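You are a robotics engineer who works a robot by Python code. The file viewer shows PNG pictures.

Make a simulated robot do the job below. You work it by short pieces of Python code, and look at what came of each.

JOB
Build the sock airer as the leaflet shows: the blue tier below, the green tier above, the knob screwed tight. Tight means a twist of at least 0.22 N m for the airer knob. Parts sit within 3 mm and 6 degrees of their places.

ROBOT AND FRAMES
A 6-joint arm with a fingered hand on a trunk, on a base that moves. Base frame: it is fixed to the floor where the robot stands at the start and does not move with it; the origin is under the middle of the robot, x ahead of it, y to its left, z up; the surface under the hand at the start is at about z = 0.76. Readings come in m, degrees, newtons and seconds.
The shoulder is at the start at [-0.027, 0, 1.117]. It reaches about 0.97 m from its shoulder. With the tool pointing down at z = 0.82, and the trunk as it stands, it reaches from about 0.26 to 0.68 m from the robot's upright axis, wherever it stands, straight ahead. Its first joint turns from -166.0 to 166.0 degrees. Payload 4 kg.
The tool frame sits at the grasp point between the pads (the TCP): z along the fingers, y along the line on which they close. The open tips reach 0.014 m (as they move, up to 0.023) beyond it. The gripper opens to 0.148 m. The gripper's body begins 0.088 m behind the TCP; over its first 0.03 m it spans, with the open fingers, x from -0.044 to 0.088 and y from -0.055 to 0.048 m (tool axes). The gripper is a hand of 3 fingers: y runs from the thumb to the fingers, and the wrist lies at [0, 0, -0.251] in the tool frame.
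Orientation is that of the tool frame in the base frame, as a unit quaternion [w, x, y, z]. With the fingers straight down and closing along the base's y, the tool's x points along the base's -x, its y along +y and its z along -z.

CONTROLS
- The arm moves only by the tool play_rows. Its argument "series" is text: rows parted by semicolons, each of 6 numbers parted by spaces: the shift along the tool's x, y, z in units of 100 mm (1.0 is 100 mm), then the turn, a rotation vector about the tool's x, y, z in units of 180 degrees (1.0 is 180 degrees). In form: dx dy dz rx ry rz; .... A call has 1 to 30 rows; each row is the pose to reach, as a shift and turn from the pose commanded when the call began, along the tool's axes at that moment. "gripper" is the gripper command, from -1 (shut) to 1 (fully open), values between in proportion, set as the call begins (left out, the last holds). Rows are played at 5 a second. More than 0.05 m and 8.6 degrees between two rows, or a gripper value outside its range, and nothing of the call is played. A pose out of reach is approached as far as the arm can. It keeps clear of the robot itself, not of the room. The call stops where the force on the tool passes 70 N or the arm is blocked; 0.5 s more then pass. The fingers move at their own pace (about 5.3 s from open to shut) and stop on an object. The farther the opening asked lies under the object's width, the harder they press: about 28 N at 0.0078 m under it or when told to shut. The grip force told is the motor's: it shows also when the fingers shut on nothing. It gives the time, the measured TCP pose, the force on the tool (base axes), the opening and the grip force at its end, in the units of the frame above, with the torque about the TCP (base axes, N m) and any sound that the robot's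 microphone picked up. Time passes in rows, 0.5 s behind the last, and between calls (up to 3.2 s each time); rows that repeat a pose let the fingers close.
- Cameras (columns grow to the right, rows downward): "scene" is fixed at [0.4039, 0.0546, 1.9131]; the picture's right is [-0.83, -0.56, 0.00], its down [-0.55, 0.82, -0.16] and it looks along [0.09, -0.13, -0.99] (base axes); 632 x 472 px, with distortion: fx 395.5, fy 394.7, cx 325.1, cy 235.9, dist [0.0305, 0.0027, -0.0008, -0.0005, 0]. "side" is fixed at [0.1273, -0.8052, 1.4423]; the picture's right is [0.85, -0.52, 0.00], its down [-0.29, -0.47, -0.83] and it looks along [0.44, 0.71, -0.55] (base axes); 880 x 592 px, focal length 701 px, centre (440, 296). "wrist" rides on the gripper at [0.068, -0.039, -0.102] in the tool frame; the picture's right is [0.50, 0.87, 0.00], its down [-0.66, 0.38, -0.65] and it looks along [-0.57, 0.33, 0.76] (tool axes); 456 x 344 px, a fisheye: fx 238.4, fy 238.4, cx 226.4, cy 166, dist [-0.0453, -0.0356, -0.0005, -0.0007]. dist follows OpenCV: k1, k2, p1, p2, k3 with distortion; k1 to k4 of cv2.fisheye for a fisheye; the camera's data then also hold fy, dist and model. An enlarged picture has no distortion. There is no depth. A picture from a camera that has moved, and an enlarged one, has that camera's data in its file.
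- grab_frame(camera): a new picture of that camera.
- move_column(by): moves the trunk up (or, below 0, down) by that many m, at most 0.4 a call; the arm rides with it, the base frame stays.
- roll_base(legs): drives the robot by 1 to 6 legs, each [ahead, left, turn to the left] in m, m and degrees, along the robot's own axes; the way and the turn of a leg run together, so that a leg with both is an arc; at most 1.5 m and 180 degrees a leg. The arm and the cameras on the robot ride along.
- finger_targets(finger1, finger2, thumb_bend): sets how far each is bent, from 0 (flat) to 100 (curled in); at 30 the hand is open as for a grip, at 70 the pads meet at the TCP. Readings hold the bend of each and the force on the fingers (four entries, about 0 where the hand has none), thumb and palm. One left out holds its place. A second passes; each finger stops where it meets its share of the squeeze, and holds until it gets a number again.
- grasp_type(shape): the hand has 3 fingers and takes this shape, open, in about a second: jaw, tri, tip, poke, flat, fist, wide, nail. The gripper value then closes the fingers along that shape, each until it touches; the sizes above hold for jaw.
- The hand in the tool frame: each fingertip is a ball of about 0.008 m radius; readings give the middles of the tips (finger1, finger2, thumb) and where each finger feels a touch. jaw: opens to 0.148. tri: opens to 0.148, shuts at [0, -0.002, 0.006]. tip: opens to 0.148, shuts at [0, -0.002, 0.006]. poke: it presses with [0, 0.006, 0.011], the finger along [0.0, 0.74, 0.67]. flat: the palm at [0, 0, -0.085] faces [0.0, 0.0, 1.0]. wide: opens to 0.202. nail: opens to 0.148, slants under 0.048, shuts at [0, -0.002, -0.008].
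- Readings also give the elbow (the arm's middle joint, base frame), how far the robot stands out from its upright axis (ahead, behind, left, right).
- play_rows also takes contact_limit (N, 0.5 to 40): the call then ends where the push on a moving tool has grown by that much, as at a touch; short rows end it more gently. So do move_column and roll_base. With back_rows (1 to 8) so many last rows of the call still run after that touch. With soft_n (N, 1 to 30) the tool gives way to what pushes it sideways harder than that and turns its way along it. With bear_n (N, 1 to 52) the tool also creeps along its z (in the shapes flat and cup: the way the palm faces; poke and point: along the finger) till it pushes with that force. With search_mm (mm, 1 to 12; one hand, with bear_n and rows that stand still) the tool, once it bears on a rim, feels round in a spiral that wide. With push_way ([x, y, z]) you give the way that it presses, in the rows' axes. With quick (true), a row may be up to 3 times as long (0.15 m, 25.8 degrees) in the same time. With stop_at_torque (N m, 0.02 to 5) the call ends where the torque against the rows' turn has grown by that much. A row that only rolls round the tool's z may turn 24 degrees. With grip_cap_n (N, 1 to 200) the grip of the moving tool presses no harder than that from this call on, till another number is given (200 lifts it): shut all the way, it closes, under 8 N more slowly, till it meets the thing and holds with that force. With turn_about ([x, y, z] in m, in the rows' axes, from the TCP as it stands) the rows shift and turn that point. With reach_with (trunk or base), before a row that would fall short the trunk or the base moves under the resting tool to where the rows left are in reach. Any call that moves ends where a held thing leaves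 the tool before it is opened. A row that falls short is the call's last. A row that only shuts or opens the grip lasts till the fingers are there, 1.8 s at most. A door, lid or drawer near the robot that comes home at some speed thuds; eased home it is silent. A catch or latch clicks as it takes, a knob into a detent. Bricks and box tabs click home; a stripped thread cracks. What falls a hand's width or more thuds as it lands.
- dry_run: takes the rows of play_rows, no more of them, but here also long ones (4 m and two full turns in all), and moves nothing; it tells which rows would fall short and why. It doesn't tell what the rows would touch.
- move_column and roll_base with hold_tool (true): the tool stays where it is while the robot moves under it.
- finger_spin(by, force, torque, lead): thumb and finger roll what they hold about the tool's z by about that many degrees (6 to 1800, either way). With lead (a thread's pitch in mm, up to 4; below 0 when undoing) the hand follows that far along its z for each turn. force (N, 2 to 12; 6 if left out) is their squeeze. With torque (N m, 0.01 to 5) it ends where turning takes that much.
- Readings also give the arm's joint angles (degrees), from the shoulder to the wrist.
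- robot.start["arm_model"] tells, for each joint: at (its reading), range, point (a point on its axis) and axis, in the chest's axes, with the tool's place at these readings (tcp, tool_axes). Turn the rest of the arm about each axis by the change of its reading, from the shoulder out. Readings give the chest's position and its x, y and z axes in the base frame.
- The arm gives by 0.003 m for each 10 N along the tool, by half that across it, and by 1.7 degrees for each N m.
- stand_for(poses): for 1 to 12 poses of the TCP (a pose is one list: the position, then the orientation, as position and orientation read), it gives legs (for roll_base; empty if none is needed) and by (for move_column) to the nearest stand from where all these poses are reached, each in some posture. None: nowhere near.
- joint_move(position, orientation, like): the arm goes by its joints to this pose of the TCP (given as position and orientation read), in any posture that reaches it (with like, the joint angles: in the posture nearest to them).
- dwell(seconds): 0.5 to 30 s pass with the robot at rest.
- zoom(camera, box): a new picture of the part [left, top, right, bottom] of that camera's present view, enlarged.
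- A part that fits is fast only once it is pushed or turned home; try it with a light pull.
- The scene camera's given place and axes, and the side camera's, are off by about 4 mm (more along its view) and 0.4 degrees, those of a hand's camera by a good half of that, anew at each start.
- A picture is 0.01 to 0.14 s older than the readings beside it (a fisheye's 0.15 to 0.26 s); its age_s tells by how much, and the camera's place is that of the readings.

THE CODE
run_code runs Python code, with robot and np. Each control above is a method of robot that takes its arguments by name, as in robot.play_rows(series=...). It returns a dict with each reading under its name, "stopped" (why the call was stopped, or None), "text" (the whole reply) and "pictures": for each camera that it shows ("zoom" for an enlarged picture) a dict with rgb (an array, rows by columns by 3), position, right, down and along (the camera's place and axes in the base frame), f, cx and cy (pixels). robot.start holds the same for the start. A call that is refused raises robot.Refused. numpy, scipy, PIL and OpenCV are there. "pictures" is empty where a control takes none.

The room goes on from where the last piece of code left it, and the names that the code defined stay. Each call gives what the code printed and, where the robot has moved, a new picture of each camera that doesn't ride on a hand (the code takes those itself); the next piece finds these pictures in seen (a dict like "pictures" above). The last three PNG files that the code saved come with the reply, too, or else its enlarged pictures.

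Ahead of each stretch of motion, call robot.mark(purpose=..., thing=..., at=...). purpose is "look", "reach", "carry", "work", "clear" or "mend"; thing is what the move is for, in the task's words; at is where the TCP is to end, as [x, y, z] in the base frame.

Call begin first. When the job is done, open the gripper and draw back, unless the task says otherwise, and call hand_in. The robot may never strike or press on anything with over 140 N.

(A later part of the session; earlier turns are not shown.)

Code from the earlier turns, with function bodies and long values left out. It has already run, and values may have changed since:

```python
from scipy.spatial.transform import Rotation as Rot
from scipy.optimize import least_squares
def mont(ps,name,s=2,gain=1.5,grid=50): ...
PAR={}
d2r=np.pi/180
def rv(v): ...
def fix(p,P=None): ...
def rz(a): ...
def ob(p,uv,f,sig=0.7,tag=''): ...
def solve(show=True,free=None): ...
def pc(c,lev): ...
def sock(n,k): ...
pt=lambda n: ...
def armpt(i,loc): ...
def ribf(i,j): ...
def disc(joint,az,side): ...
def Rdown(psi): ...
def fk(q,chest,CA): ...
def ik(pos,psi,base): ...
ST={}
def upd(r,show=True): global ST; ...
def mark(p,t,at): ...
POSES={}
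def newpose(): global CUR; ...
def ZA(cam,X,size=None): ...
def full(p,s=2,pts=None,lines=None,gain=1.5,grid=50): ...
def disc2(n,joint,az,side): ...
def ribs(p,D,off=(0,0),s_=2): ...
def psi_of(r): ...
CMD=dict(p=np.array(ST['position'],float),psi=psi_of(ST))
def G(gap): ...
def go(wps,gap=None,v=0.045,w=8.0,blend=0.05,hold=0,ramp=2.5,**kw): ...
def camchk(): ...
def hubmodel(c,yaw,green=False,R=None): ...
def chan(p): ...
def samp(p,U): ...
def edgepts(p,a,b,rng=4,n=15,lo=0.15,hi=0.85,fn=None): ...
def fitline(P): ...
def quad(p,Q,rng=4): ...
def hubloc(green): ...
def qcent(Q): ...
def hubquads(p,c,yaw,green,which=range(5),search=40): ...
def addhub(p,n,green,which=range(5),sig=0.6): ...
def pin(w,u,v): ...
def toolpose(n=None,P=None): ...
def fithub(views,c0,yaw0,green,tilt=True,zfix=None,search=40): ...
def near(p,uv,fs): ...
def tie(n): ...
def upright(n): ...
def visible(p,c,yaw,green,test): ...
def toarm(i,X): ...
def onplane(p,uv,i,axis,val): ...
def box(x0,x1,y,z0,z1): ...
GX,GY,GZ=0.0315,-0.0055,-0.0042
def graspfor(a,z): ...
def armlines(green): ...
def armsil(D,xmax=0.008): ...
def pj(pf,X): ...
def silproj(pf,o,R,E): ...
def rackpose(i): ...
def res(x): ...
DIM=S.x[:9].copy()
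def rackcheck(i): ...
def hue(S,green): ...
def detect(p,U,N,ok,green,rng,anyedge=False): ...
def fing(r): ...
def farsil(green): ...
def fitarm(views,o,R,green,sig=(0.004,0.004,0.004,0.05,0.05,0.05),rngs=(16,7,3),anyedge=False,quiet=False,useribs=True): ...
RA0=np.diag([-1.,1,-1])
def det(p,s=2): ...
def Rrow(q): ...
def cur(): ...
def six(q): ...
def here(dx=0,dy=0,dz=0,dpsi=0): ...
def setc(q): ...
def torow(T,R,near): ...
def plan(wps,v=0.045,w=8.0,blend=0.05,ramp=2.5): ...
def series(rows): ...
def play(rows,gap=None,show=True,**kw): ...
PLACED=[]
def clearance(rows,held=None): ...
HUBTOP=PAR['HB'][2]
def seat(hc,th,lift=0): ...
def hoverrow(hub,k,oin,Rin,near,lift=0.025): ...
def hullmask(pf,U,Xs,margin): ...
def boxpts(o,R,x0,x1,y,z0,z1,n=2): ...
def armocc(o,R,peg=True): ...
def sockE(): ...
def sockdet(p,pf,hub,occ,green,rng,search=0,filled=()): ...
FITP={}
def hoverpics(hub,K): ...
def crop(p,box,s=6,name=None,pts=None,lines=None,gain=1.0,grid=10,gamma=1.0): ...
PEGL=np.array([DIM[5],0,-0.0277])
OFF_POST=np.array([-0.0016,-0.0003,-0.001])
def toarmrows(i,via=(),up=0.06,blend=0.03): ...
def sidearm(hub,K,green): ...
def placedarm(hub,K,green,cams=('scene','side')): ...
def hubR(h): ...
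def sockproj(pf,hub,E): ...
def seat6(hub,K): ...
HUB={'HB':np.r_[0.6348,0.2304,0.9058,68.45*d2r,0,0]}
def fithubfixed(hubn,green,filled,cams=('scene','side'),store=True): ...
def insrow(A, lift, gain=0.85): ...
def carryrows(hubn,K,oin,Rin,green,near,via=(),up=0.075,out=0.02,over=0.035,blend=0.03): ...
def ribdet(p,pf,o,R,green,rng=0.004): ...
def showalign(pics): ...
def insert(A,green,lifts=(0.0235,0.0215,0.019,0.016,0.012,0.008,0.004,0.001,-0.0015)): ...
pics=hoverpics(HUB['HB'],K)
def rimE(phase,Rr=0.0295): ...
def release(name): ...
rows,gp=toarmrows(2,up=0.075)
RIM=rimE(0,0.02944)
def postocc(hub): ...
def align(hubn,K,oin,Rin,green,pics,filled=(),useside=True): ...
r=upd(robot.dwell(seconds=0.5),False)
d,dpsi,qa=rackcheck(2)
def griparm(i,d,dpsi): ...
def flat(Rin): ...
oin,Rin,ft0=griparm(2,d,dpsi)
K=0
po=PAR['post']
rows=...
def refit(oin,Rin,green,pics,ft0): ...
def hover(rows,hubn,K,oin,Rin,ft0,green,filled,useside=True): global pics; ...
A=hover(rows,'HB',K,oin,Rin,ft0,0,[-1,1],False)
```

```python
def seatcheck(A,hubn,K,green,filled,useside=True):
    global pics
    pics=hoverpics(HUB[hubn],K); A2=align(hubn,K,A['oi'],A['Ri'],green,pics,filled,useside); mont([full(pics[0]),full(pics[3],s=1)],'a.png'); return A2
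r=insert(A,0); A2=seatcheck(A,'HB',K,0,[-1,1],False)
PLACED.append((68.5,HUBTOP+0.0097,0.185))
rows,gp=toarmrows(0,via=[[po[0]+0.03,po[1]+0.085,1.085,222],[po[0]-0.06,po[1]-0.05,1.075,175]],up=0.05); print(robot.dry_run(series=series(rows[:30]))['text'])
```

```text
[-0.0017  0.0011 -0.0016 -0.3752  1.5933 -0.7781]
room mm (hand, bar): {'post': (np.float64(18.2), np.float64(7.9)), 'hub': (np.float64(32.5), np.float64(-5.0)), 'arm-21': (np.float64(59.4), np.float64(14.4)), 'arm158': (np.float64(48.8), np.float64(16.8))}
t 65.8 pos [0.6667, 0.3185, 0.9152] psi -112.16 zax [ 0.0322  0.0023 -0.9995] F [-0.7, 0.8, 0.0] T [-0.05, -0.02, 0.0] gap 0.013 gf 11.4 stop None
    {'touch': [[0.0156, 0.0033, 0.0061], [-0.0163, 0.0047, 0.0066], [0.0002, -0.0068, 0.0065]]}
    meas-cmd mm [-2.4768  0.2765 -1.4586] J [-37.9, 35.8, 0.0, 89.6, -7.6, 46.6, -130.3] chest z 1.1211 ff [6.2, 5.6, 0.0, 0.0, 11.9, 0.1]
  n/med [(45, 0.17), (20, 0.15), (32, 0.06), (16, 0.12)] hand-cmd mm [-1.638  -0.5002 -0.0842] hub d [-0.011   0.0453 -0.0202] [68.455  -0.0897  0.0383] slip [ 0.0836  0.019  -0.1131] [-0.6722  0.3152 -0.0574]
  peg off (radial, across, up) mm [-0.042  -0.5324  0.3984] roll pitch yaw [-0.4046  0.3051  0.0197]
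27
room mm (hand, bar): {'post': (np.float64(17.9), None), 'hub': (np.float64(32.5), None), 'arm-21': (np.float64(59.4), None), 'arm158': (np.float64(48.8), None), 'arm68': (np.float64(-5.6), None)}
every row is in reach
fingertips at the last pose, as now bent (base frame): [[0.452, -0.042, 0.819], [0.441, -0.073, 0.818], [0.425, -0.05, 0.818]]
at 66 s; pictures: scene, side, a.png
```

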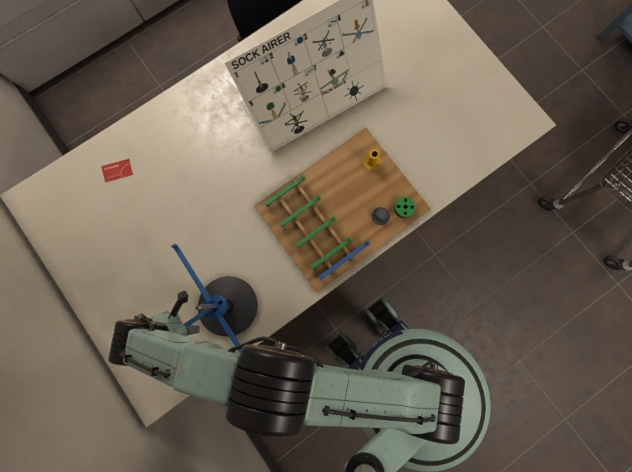

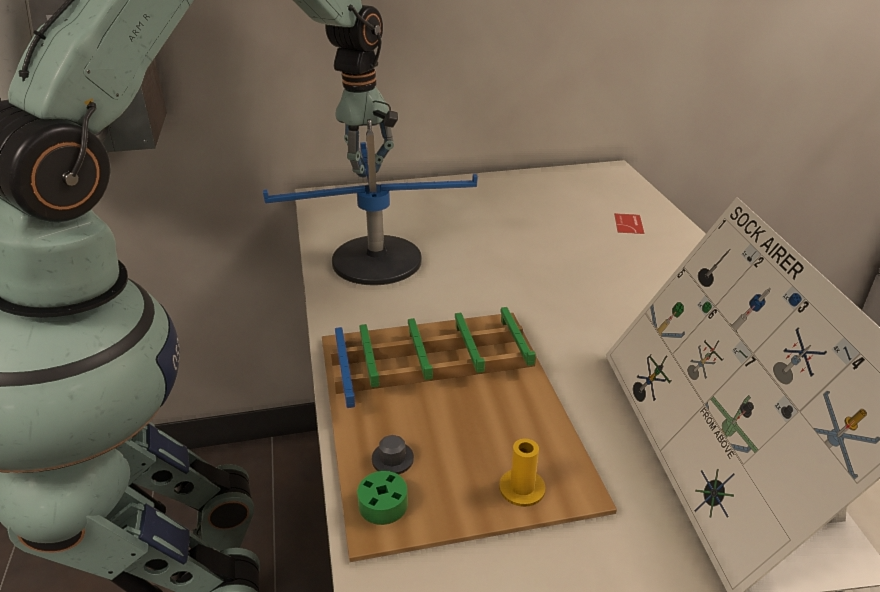

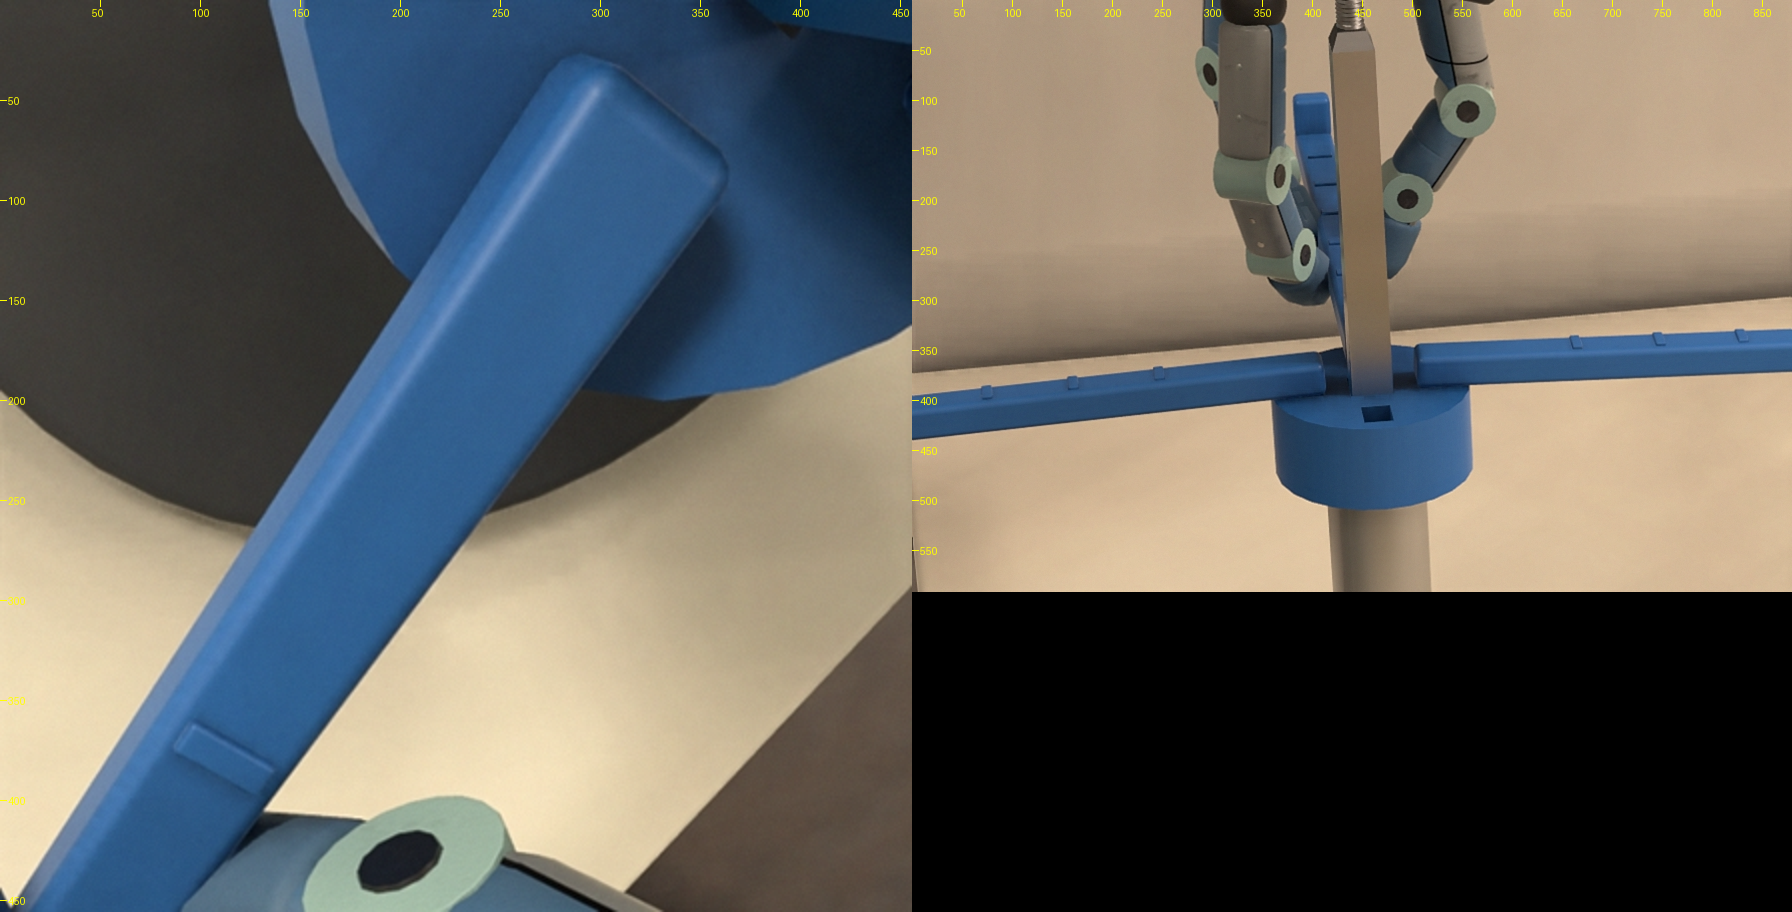

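```python
release('blue arm'); mark('reach','blue arm',gp)
r=play(rows,gap=0.028); r=upd(robot.dwell(seconds=0.5),False); fing(r)
d,dpsi,qa=rackcheck(0); fithubfixed('HB',0,[-1,0,1]); [placedarm(HUB['HB'],k,0) for k in(-1,0,1)]; mont([det(qa),full(ZA('side',HUB['HB'][:3]),1)],'a.png')
```

```text
t 67.1 pos [0.6667, 0.3185, 0.9151] psi -112.16 zax [ 0.0327  0.0051 -0.9995] F [1.0, 0.5, -0.4] T [-0.01, 0.0, 0.01] gap 0.0373 gf 0.0 stop None
    {'mean force': [0.38, 0.03, -0.12]}
   tips [[0.0318, 0.0171, 0.0057], [-0.032, 0.0177, 0.0066], [0.0003, -0.0229, 0.0061]] bend [55.0, 54.0, 62.0] ff [0.0, 0.0, 0.1, 0.1, 0.1, 0.1]
t 72.9 pos [0.4362, -0.0543, 0.8246] psi 70.46 zax [ 0.0016  0.0012 -1.    ] F [-0.7, -0.1, 0.3] T [0.02, 0.02, 0.01] gap 0.0272 gf 0.1 stop None
    meas-cmd mm [-2.0164  0.6466 -1.5359] J [13.2, 25.6, 0.0, 135.9, 10.5, 10.7, -19.0] chest z 1.1211 ff [0.0, 0.0, 0.0, 0.0, 0.0, 0.0]
   tips [[0.0193, 0.011, 0.0058], [-0.0173, 0.0117, 0.0054], [0.0002, -0.022, 0.006]] bend [62.0, 63.0, 63.0] ff [0.0, 0.0, 0.1, 0.0, 0.1, 0.0]
  arm fit n [[38, 13, 10, 10], [30, 0, 0, 0]] ribs [(0, 2.6), (0, 3.3), (1, 0.0), (2, 0.2)] med px 0.32 d mm [1.4086 0.8976 1.0021] deg [-0.0008 -0.0002 -0.1533]
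to grasp mm [  0.7359  -0.5743 -21.025 ] dpsi -0.24
HB n [48, 48] [0.6345 0.2303 0.9058] d mm [-0.0755  0.0238  0.1051] yaw,tilt [68.3995 -0.8187  0.6817]
arm -1 n [80, 80] across/up mm [-0.1881  0.5799] droop, yaw to hub [ 2.3656 -0.0283] med 0.23
arm 0 n [80, 38] across/up mm [-0.3012 -0.0621] droop, yaw to hub [ 5.2246 -0.4397] med 0.48
arm 1 n [79, 21] across/up mm [0.1823 1.3442] droop, yaw to hub [ 2.6417 -0.052 ] med 0.44
at 73 s; pictures: scene, side, a.png
```

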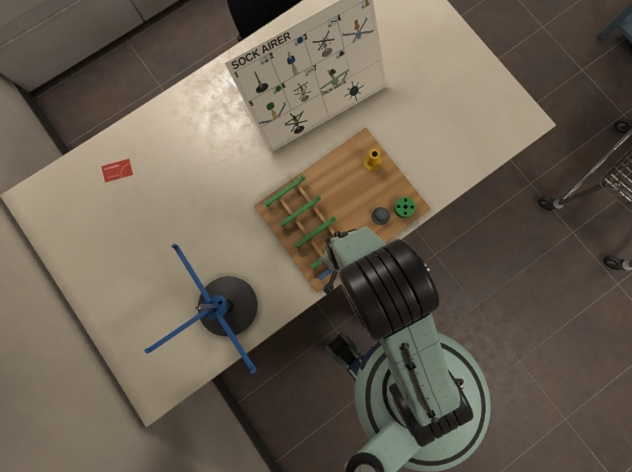

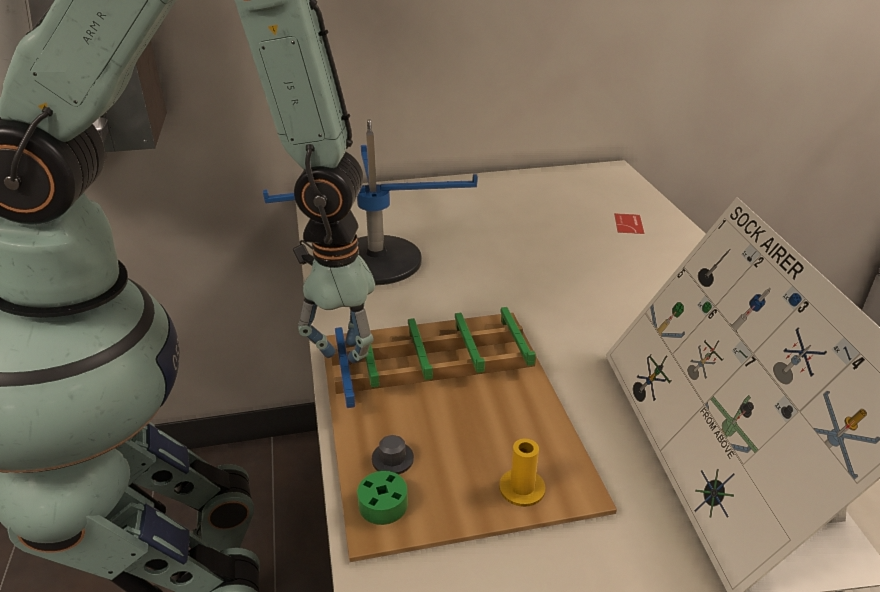

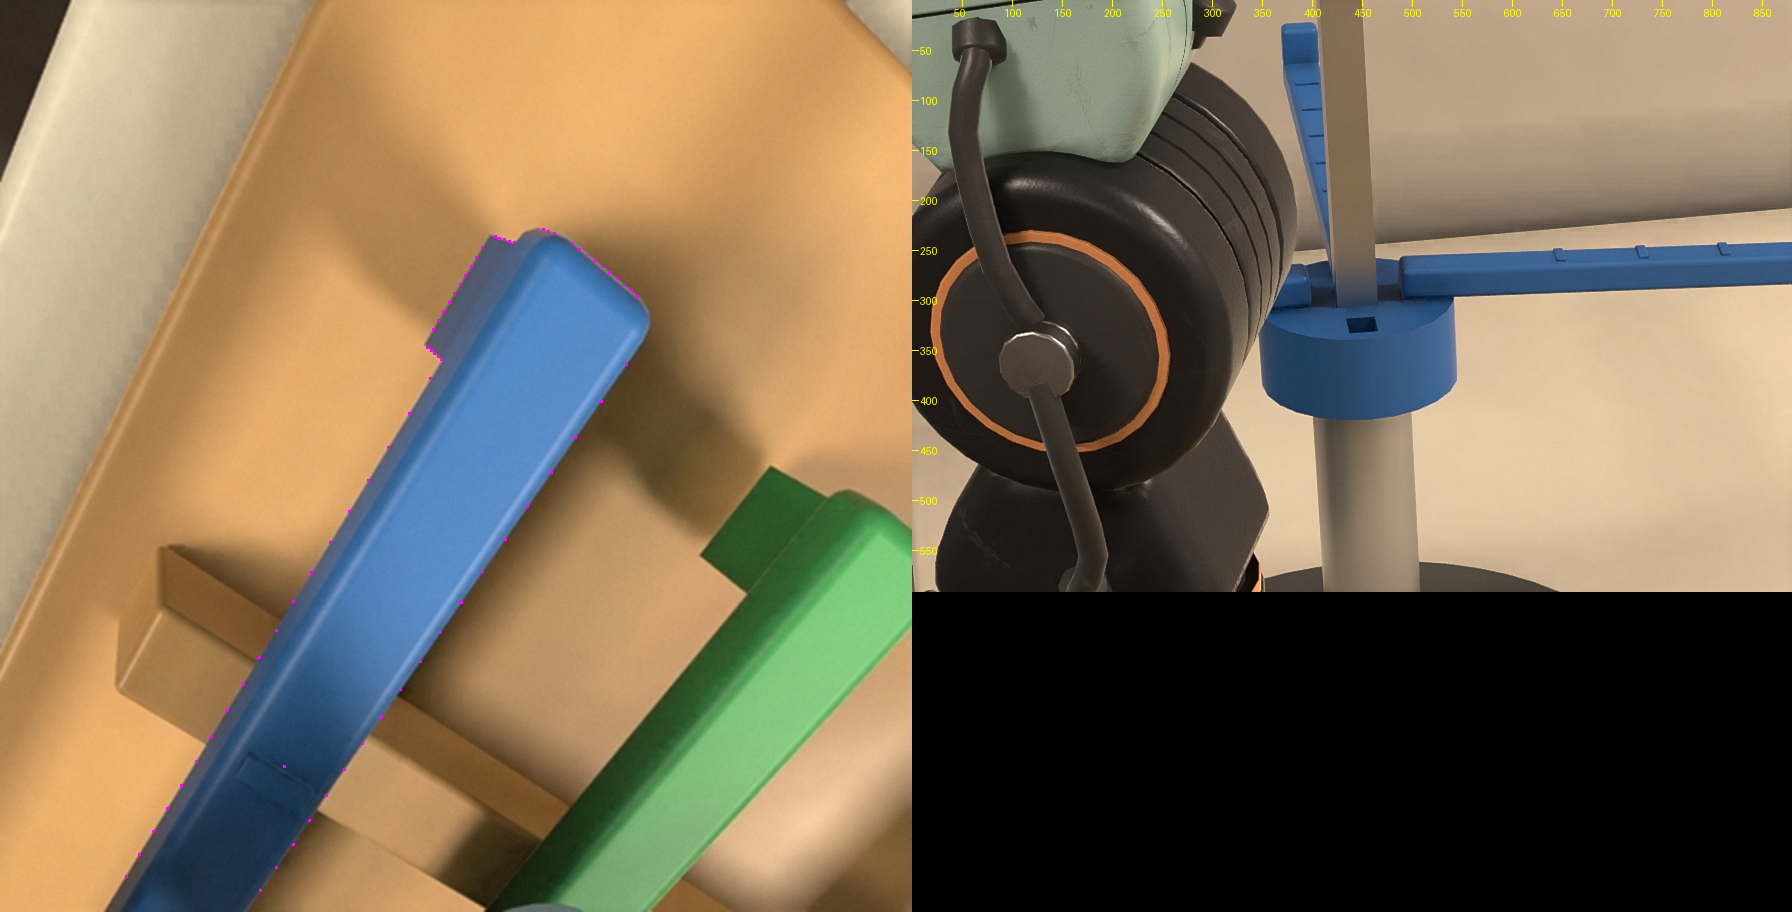

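```python
HUB['HB'][4:]=np.array([-1.2,0.5])*d2r
oin,Rin,ft0=griparm(0,d,dpsi)
K=2; rows=carryrows('HB',K,oin,flat(Rin),0,68,out=0.03,over=0.025)
A=hover(rows,'HB',K,oin,Rin,ft0,0,[-1,0,1],False)
```

```text
t 74.6 pos [0.4376, -0.0563, 0.8037] psi 70.46 zax [ 0.0016  0.0012 -1.    ] F [-0.4, 0.3, -0.4] T [-0.02, 0.02, -0.01] gap 0.0272 gf 0.1 stop None
    meas-cmd mm [-1.3523 -0.779  -1.4109] J [13.2, 29.4, 0.0, 135.1, 14.5, 7.8, -23.1] chest z 1.1211 ff [0.0, 0.0, 0.1, 0.0, 0.0, 0.1]
t 75.8 pos [0.4376, -0.0571, 0.8052] psi 70.46 zax [ 0.0016  0.0012 -1.    ] F [1.1, -0.7, 3.2] T [0.02, 0.02, 0.01] gap 0.0135 gf 10.2 stop None
    {'mean force': [-0.07, 0.12, 0.68], 'touch': [[0.0176, 0.0044, 0.007], [-0.0171, 0.0051, 0.0058], [-0.0004, -0.0066, 0.0081]]}
   tips [[0.0158, 0.0106, 0.007], [-0.017, 0.0105, 0.0062], [-0.0003, -0.012, 0.0078]] bend [63.0, 63.0, 70.0] ff [5.6, 5.0, 0.1, 0.0, 10.0, 0.0]
  arm fit n [[40, 13, 12, 10], [20, 0, 0, 0]] ribs [(0, -0.3), (2, 0.2), (3, 0.1), (4, 0.0)] med px 0.11 d mm [-0.0534  0.5457  0.8731] deg [-0.1666  0.0116 -0.3426]
in hand [0.0316 0.     0.0011] [0.1666 0.0116 0.3426]
11 [ 0.6022  0.1444  0.9436 68.7422  0.      0.    ]
room mm (hand, bar): {'post': (np.float64(23.0), np.float64(5.5)), 'hub': (np.float64(44.4), np.float64(7.9)), 'arm-21': (np.float64(58.6), np.float64(16.0)), 'arm158': (np.float64(67.4), np.float64(17.9)), 'arm68': (np.float64(77.3), np.float64(27.9))}
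t 78.4 pos [0.6008, 0.1443, 0.9433] psi 68.91 zax [-0.0044 -0.0006 -1.    ] F [-0.7, -0.5, -0.8] T [0.02, -0.02, 0.03] gap 0.013 gf 10.0 stop None
    {'touch': [[0.016, 0.0037, 0.007], [-0.0173, 0.004, 0.0065], [-0.0002, -0.0074, 0.0087]]}
    meas-cmd mm [-1.3787 -0.1401 -0.3078] J [-20.5, 20.4, 0.0, 111.0, -4.3, 41.3, 29.4] chest z 1.1211 ff [5.6, 4.8, 0.1, 0.0, 10.4, 0.1]
   tips [[0.0159, 0.0095, 0.0058], [-0.0163, 0.0107, 0.0058], [-0.0003, -0.0129, 0.0076]] bend [64.0, 64.0, 70.0] ff [5.6, 4.9, 0.0, 0.0, 10.4, 0.0]
  bar [32, 11] [0, 2, 3, 4] [-0.72   -1.6421 -0.1358] [8.4742 0.4689 0.1629]
  roll peaks [(6.5, 10), (8.7, 37), (9.7, 35), (13.0, -14)]
  n/med [(35, 0.13), (10, 0.41), (30, 0.07), (20, 0.06), (16, 0.17)] hand-cmd mm [-1.9756 -1.3772 -0.9521] hub d [0.0361 0.0725 0.0173] [68.2198 -0.7967  0.3406] slip [-0.1462 -0.0364  0.2699] [0.6108 0.1759 0.0563]
  peg off (radial, across, up) mm [ 0.2593  0.8066 27.3949] roll pitch yaw [9.1259 1.4914 0.4278]
at 79 s; pictures: scene, side, b.png, a.png
```

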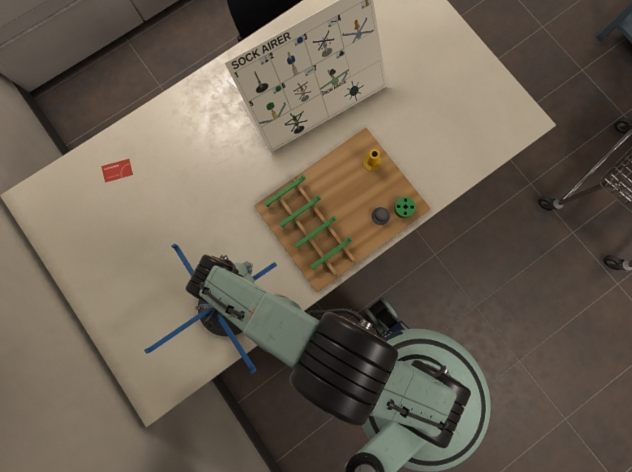

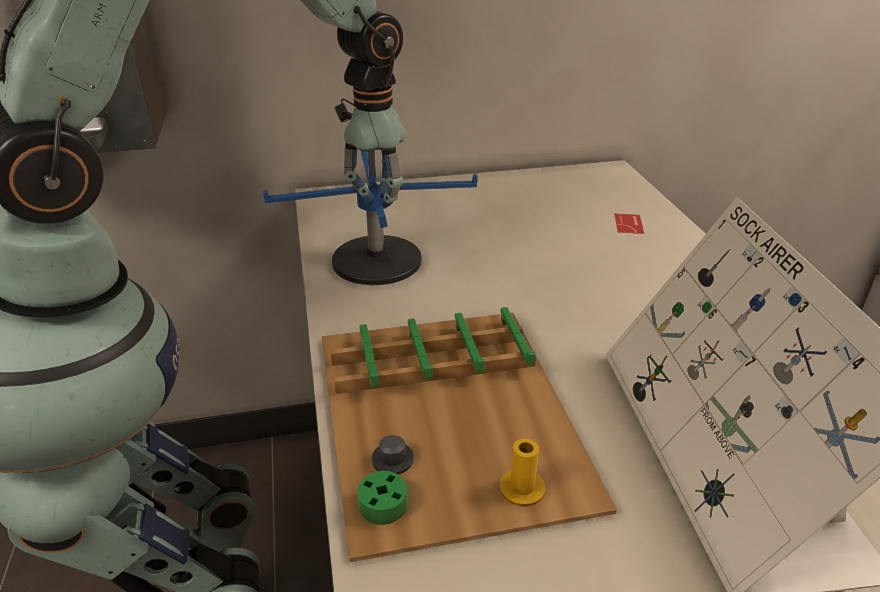

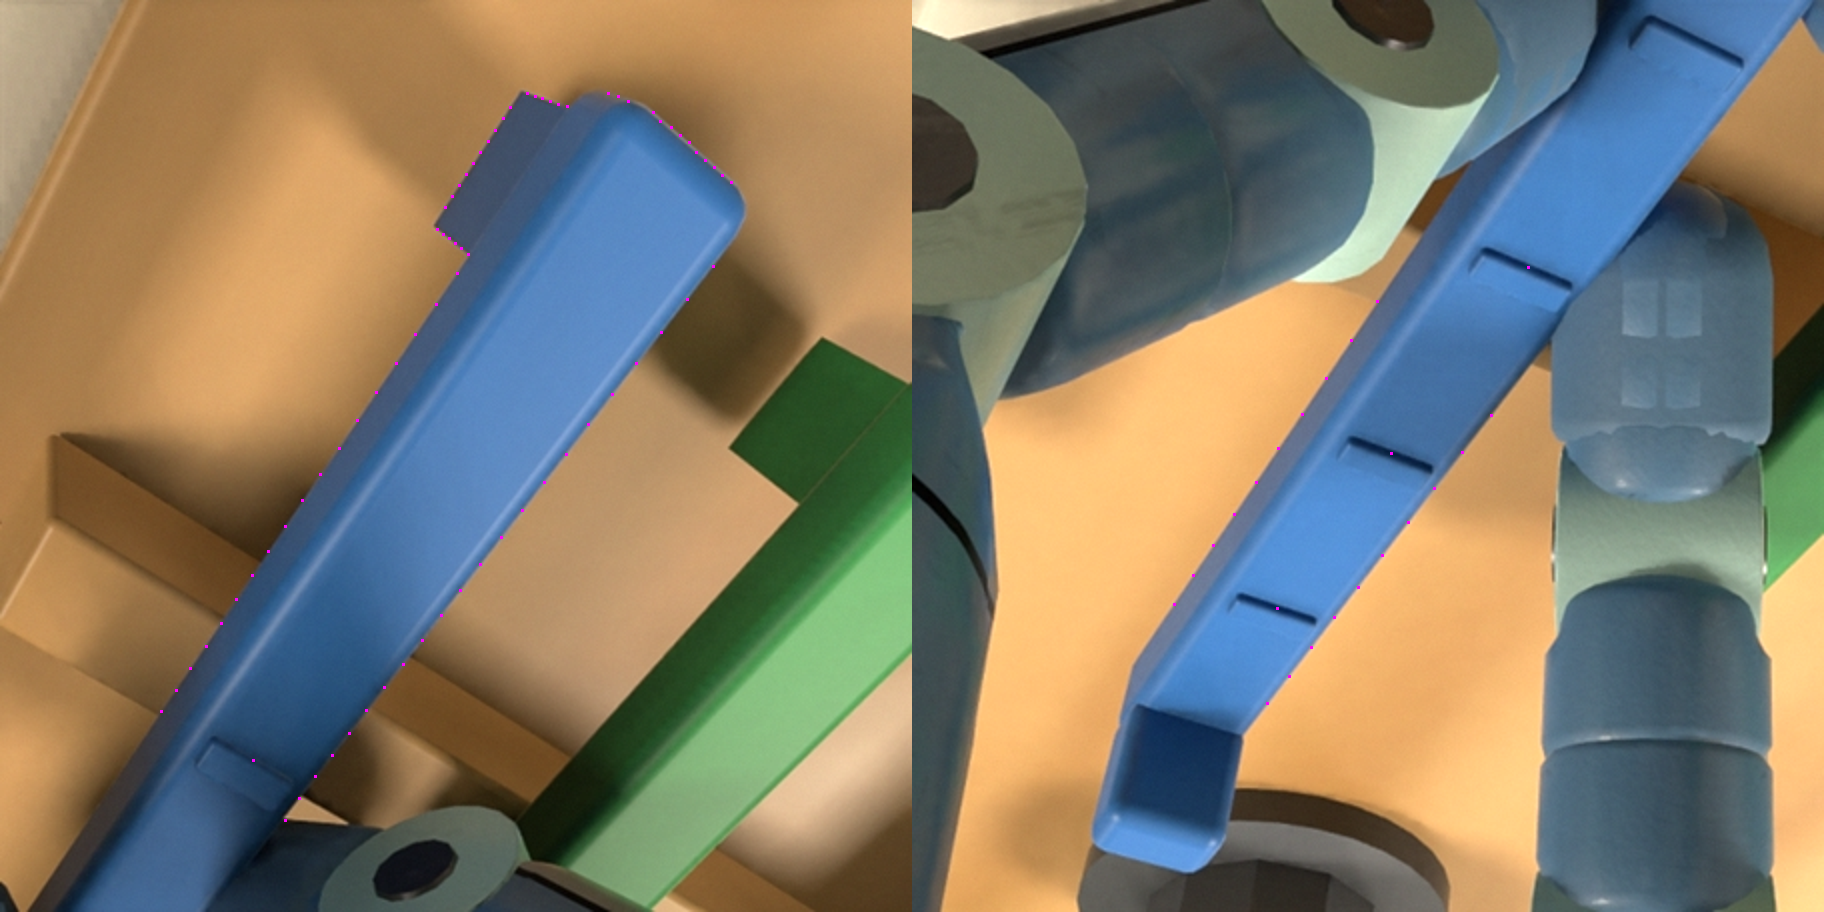

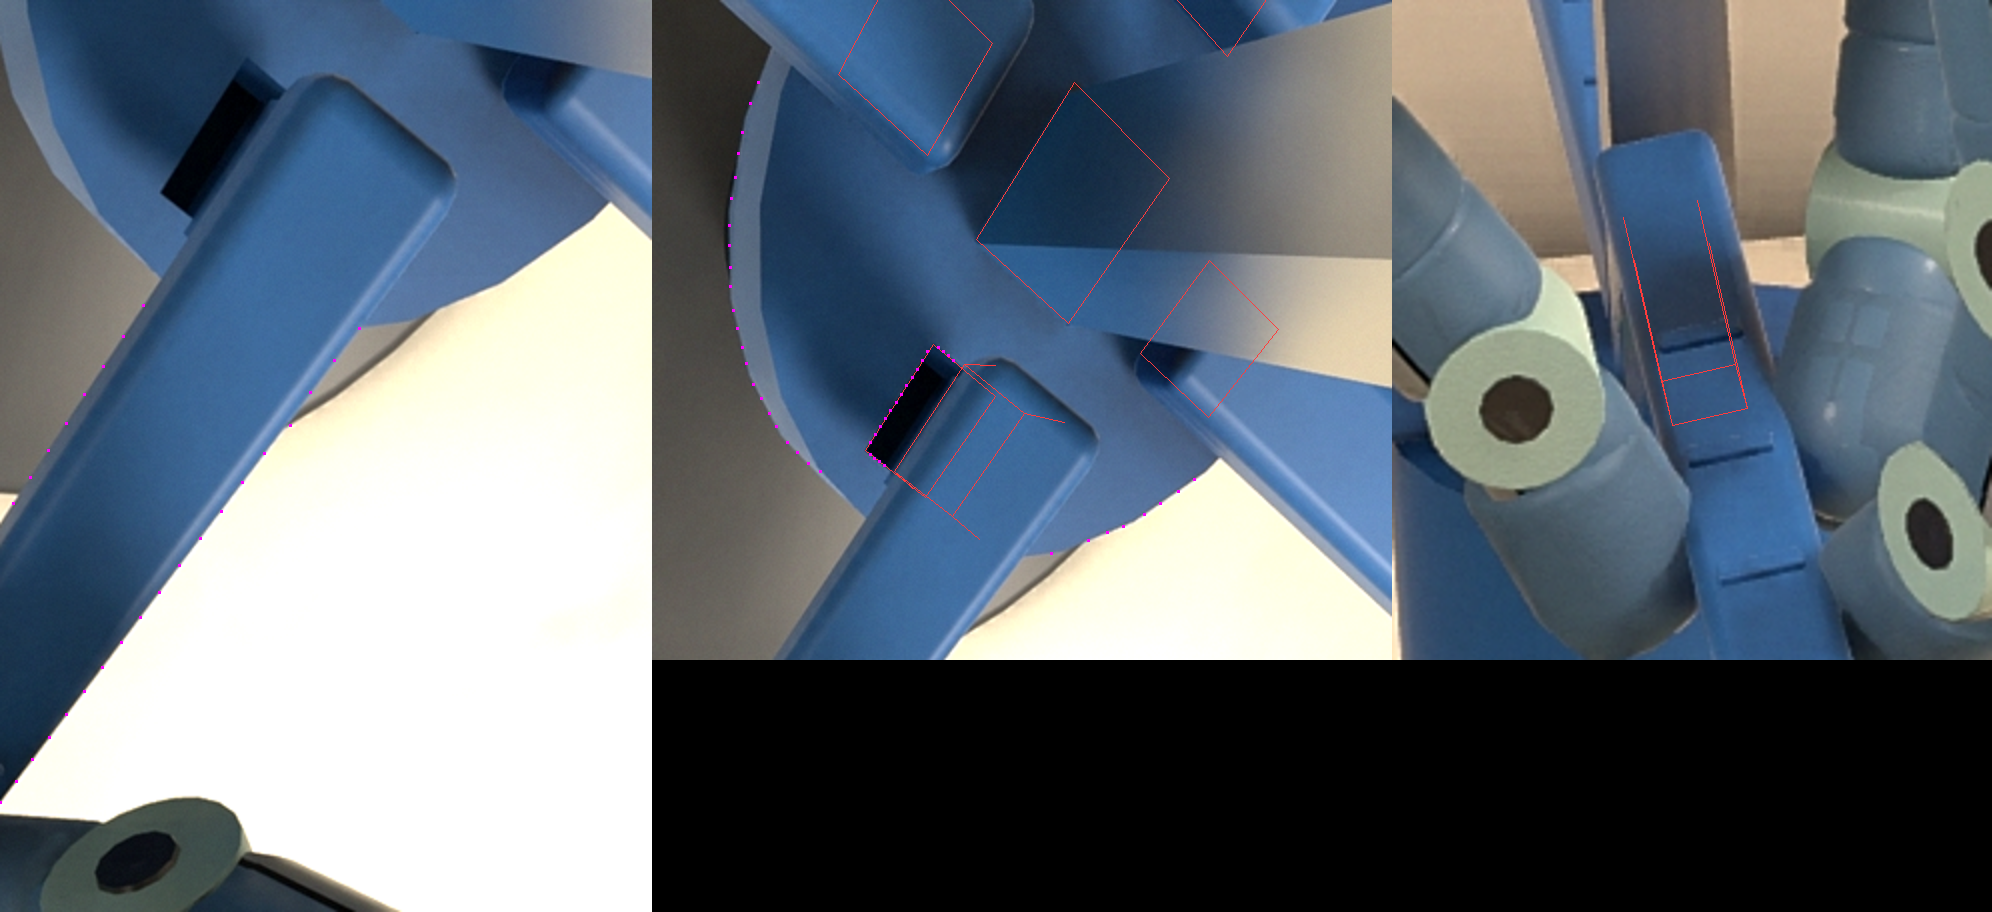

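```python
def insert(A,green,lifts=(0.0235,0.0215,0.019,0.016,0.012,0.008,0.004,0.001,-0.0015),gain=0.85):
    rows=[insrow(A,l,gain) for l in lifts]; print(rows[0]-cur())
    if np.abs((rows[0]-cur())[3:]).max()>4.5: rows=[0.5*(rows[0]+cur())]+rows
    clearance(rows,(A['oi'],A['Ri'],green)); return play(rows,contact_limit=4)
r=insert(A,0,gain=0.8); A2=seatcheck(A,'HB',K,0,[-1,0,1],False)
```

```text
[ 0.0022 -0.     -0.0025 -0.5382  7.2997 -1.1542]
room mm (hand, bar): {'post': (np.float64(4.7), np.float64(4.0)), 'hub': (np.float64(29.2), np.float64(-5.0)), 'arm-21': (np.float64(43.5), np.float64(12.7)), 'arm158': (np.float64(58.1), np.float64(13.7)), 'arm68': (np.float64(66.7), np.float64(23.9))}
t 81.2 pos [0.6023, 0.1431, 0.9149] psi 68.29 zax [-0.1183  0.0428 -0.9921] F [-0.3, -0.5, 1.2] T [0.04, 0.0, -0.03] gap 0.0131 gf 10.4 stop None
    {'touch': [[0.0156, 0.004, 0.0064], [-0.0167, 0.0041, 0.0069], [-0.0007, -0.0078, 0.0087]]}
    meas-cmd mm [-1.867  -0.8272 -0.0854] J [-18.7, 26.9, 0.0, 105.4, 0.5, 46.7, 24.8] chest z 1.1211 ff [6.1, 4.6, 0.0, 0.0, 10.7, 0.0]
  n/med [(46, 0.19), (19, 0.28), (31, 0.13), (16, 0.25)] hand-cmd mm [-1.7625 -0.2315  1.2508] hub d [ 0.0034 -0.0621 -0.0167] [68.3028  0.2081  0.4178] slip [ 0.9889  0.0967 -1.0037] [-1.8805  0.4798 -0.0403]
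  peg off (radial, across, up) mm [-0.5329 -0.5988  0.7842] roll pitch yaw [ 0.4936  0.8591 -0.1606]
at 81 s; pictures: scene, side, a.png
```

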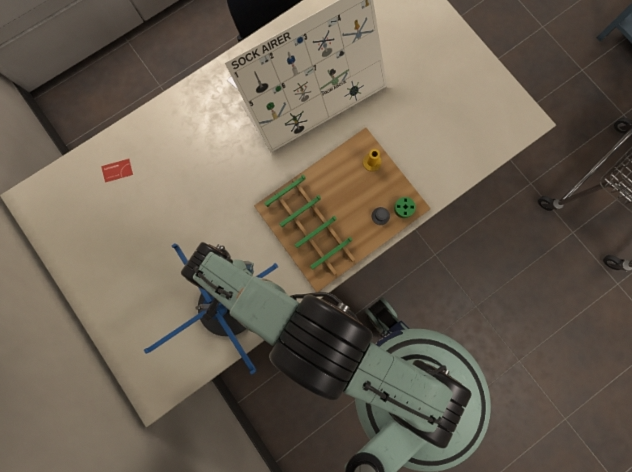

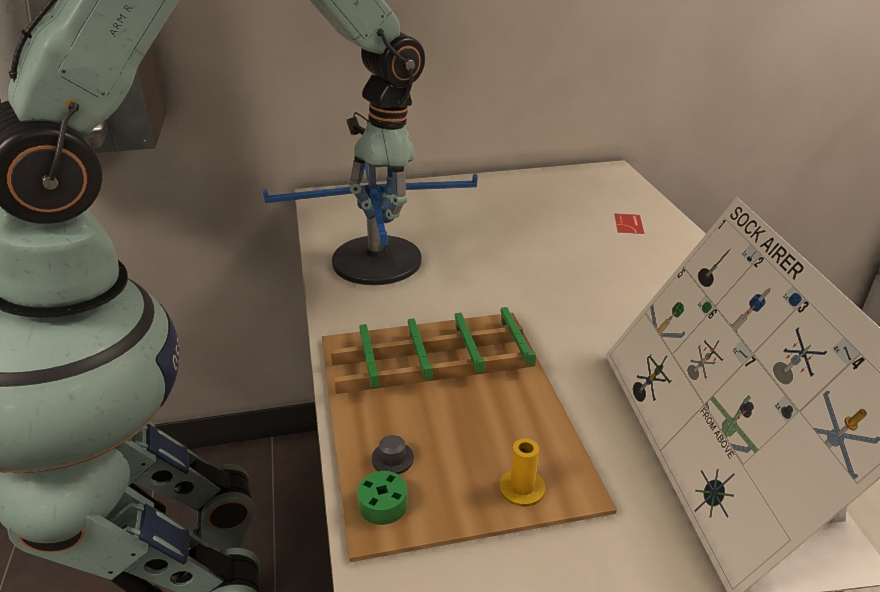

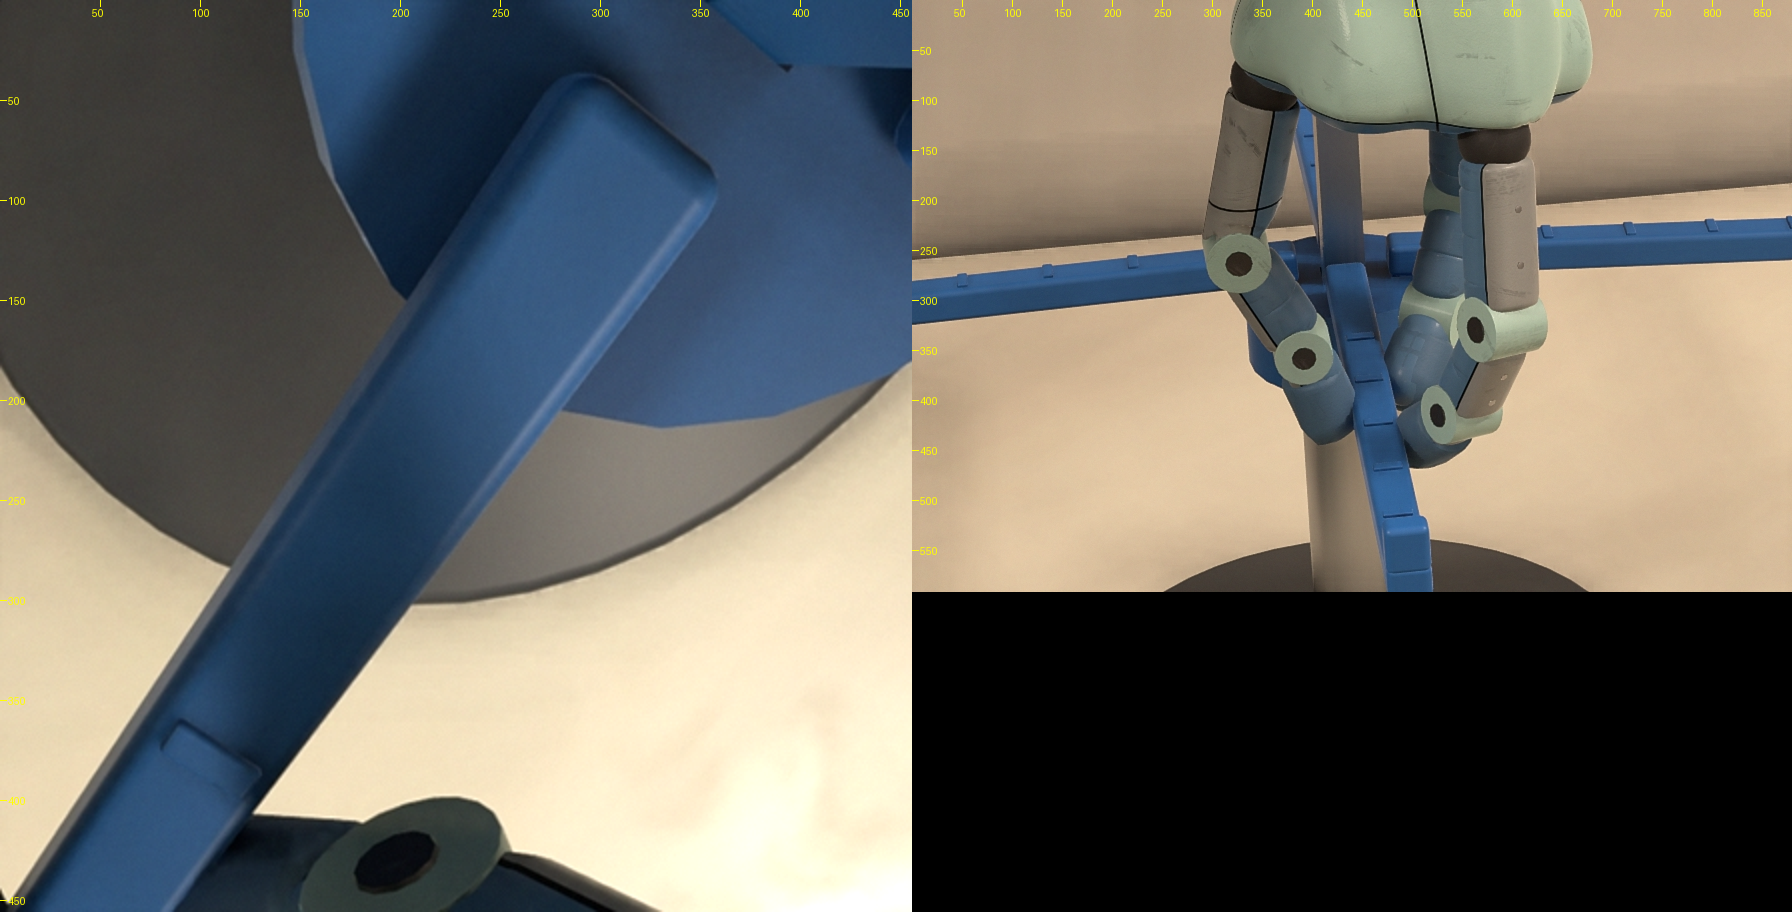

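```python
PLACED.append((248.5,HUBTOP+0.0097,0.185))
sp=PAR['spacer']; gp=np.array([sp[0],sp[1],sp[2]-0.013+0.006])-[-0.001,0,-0.0008]; print(gp)
a=here(-0.004,-0.01,0.06); a[4:]*=0.5
rows=plan([a,[0.56,-0.02,0.975,64],[gp[0],gp[1],gp[2]+0.07,55],list(gp)+[55]],blend=0.035); print(len(rows)); clearance(rows[1:]); print(rows[-6:,:4])
release('blue arm'); mark('reach','spacer',gp)
r=play(rows,gap=0.048); fing(r)
HUB['HB'][4:]=0; [placedarm(HUB['HB'],k,0) for k in(-1,0,1,2)]
q=ZA('side',sp[:3]-[0,0,0.02]); w=newpose(); mont([full(w),full(q,1,pts=[sp[:3],CMD['p']])],'a.png')
```

```text
[ 0.5265 -0.3615  0.8328]
17
room mm (hand, bar): {'post': (np.float64(5.7), None), 'hub': (np.float64(29.2), None), 'arm-21': (np.float64(43.5), None), 'arm158': (np.float64(58.1), None), 'arm68': (np.float64(66.7), None), 'arm248': (np.float64(-2.8), None)}
[[ 0.5344 -0.2808  0.9199 57.1259]
 [ 0.5302 -0.3231  0.9109 56.0116]
 [ 0.5269 -0.3577  0.8881 55.1007]
 [ 0.5265 -0.3615  0.8576 55.    ]
 [ 0.5265 -0.3615  0.839  55.    ]
 [ 0.5265 -0.3615  0.8328 55.    ]]
t 82.5 pos [0.6024, 0.1432, 0.9149] psi 68.29 zax [-0.1183  0.0428 -0.9921] F [1.5, -0.1, -0.4] T [-0.02, -0.02, 0.04] gap 0.0375 gf 0.0 stop None
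    {'mean force': [-0.29, -0.15, 0.08]}
   tips [[0.0318, 0.0194, 0.0067], [-0.0324, 0.0182, 0.0054], [0.0003, -0.0232, 0.0064]] bend [54.0, 55.0, 62.0] ff [0.1, 0.2, 0.1, 0.0, 0.1, 0.0]
t 86.3 pos [0.5253, -0.3614, 0.8322] psi 55.18 zax [ 0.0008  0.0027 -1.    ] F [0.3, 0.5, 0.2] T [-0.03, -0.01, -0.01] gap 0.0481 gf 0.1 stop None
    meas-cmd mm [-1.1803  0.1202 -0.6004] J [35.3, 49.4, 0.0, 77.7, 6.6, 46.7, -19.9] chest z 1.1211 ff [0.0, 0.0, 0.1, 0.0, 0.1, 0.1]
   tips [[0.0286, 0.0161, 0.0061], [-0.0283, 0.0153, 0.006], [-0.0003, -0.0316, 0.0057]] bend [57.0, 57.0, 57.0] ff [0.0, 0.0, 0.1, 0.0, 0.1, 0.1]
arm -1 n [80, 19] across/up mm [-0.3619  0.3404] droop, yaw to hub [ 2.2665 -0.4059] med 0.16
arm 0 n [80, 37] across/up mm [ 1.6714 12.2862] droop, yaw to hub [25.3409 -3.9321] med 0.64
arm 1 n [79, 80] across/up mm [-0.0248  0.3963] droop, yaw to hub [ 2.3176 -0.3884] med 0.29
arm 2 n [78, 48] across/up mm [-0.0554 -3.1419] droop, yaw to hub [ 1.8162 -0.5849] med 0.44
at 86 s; pictures: scene, side, a.png
```

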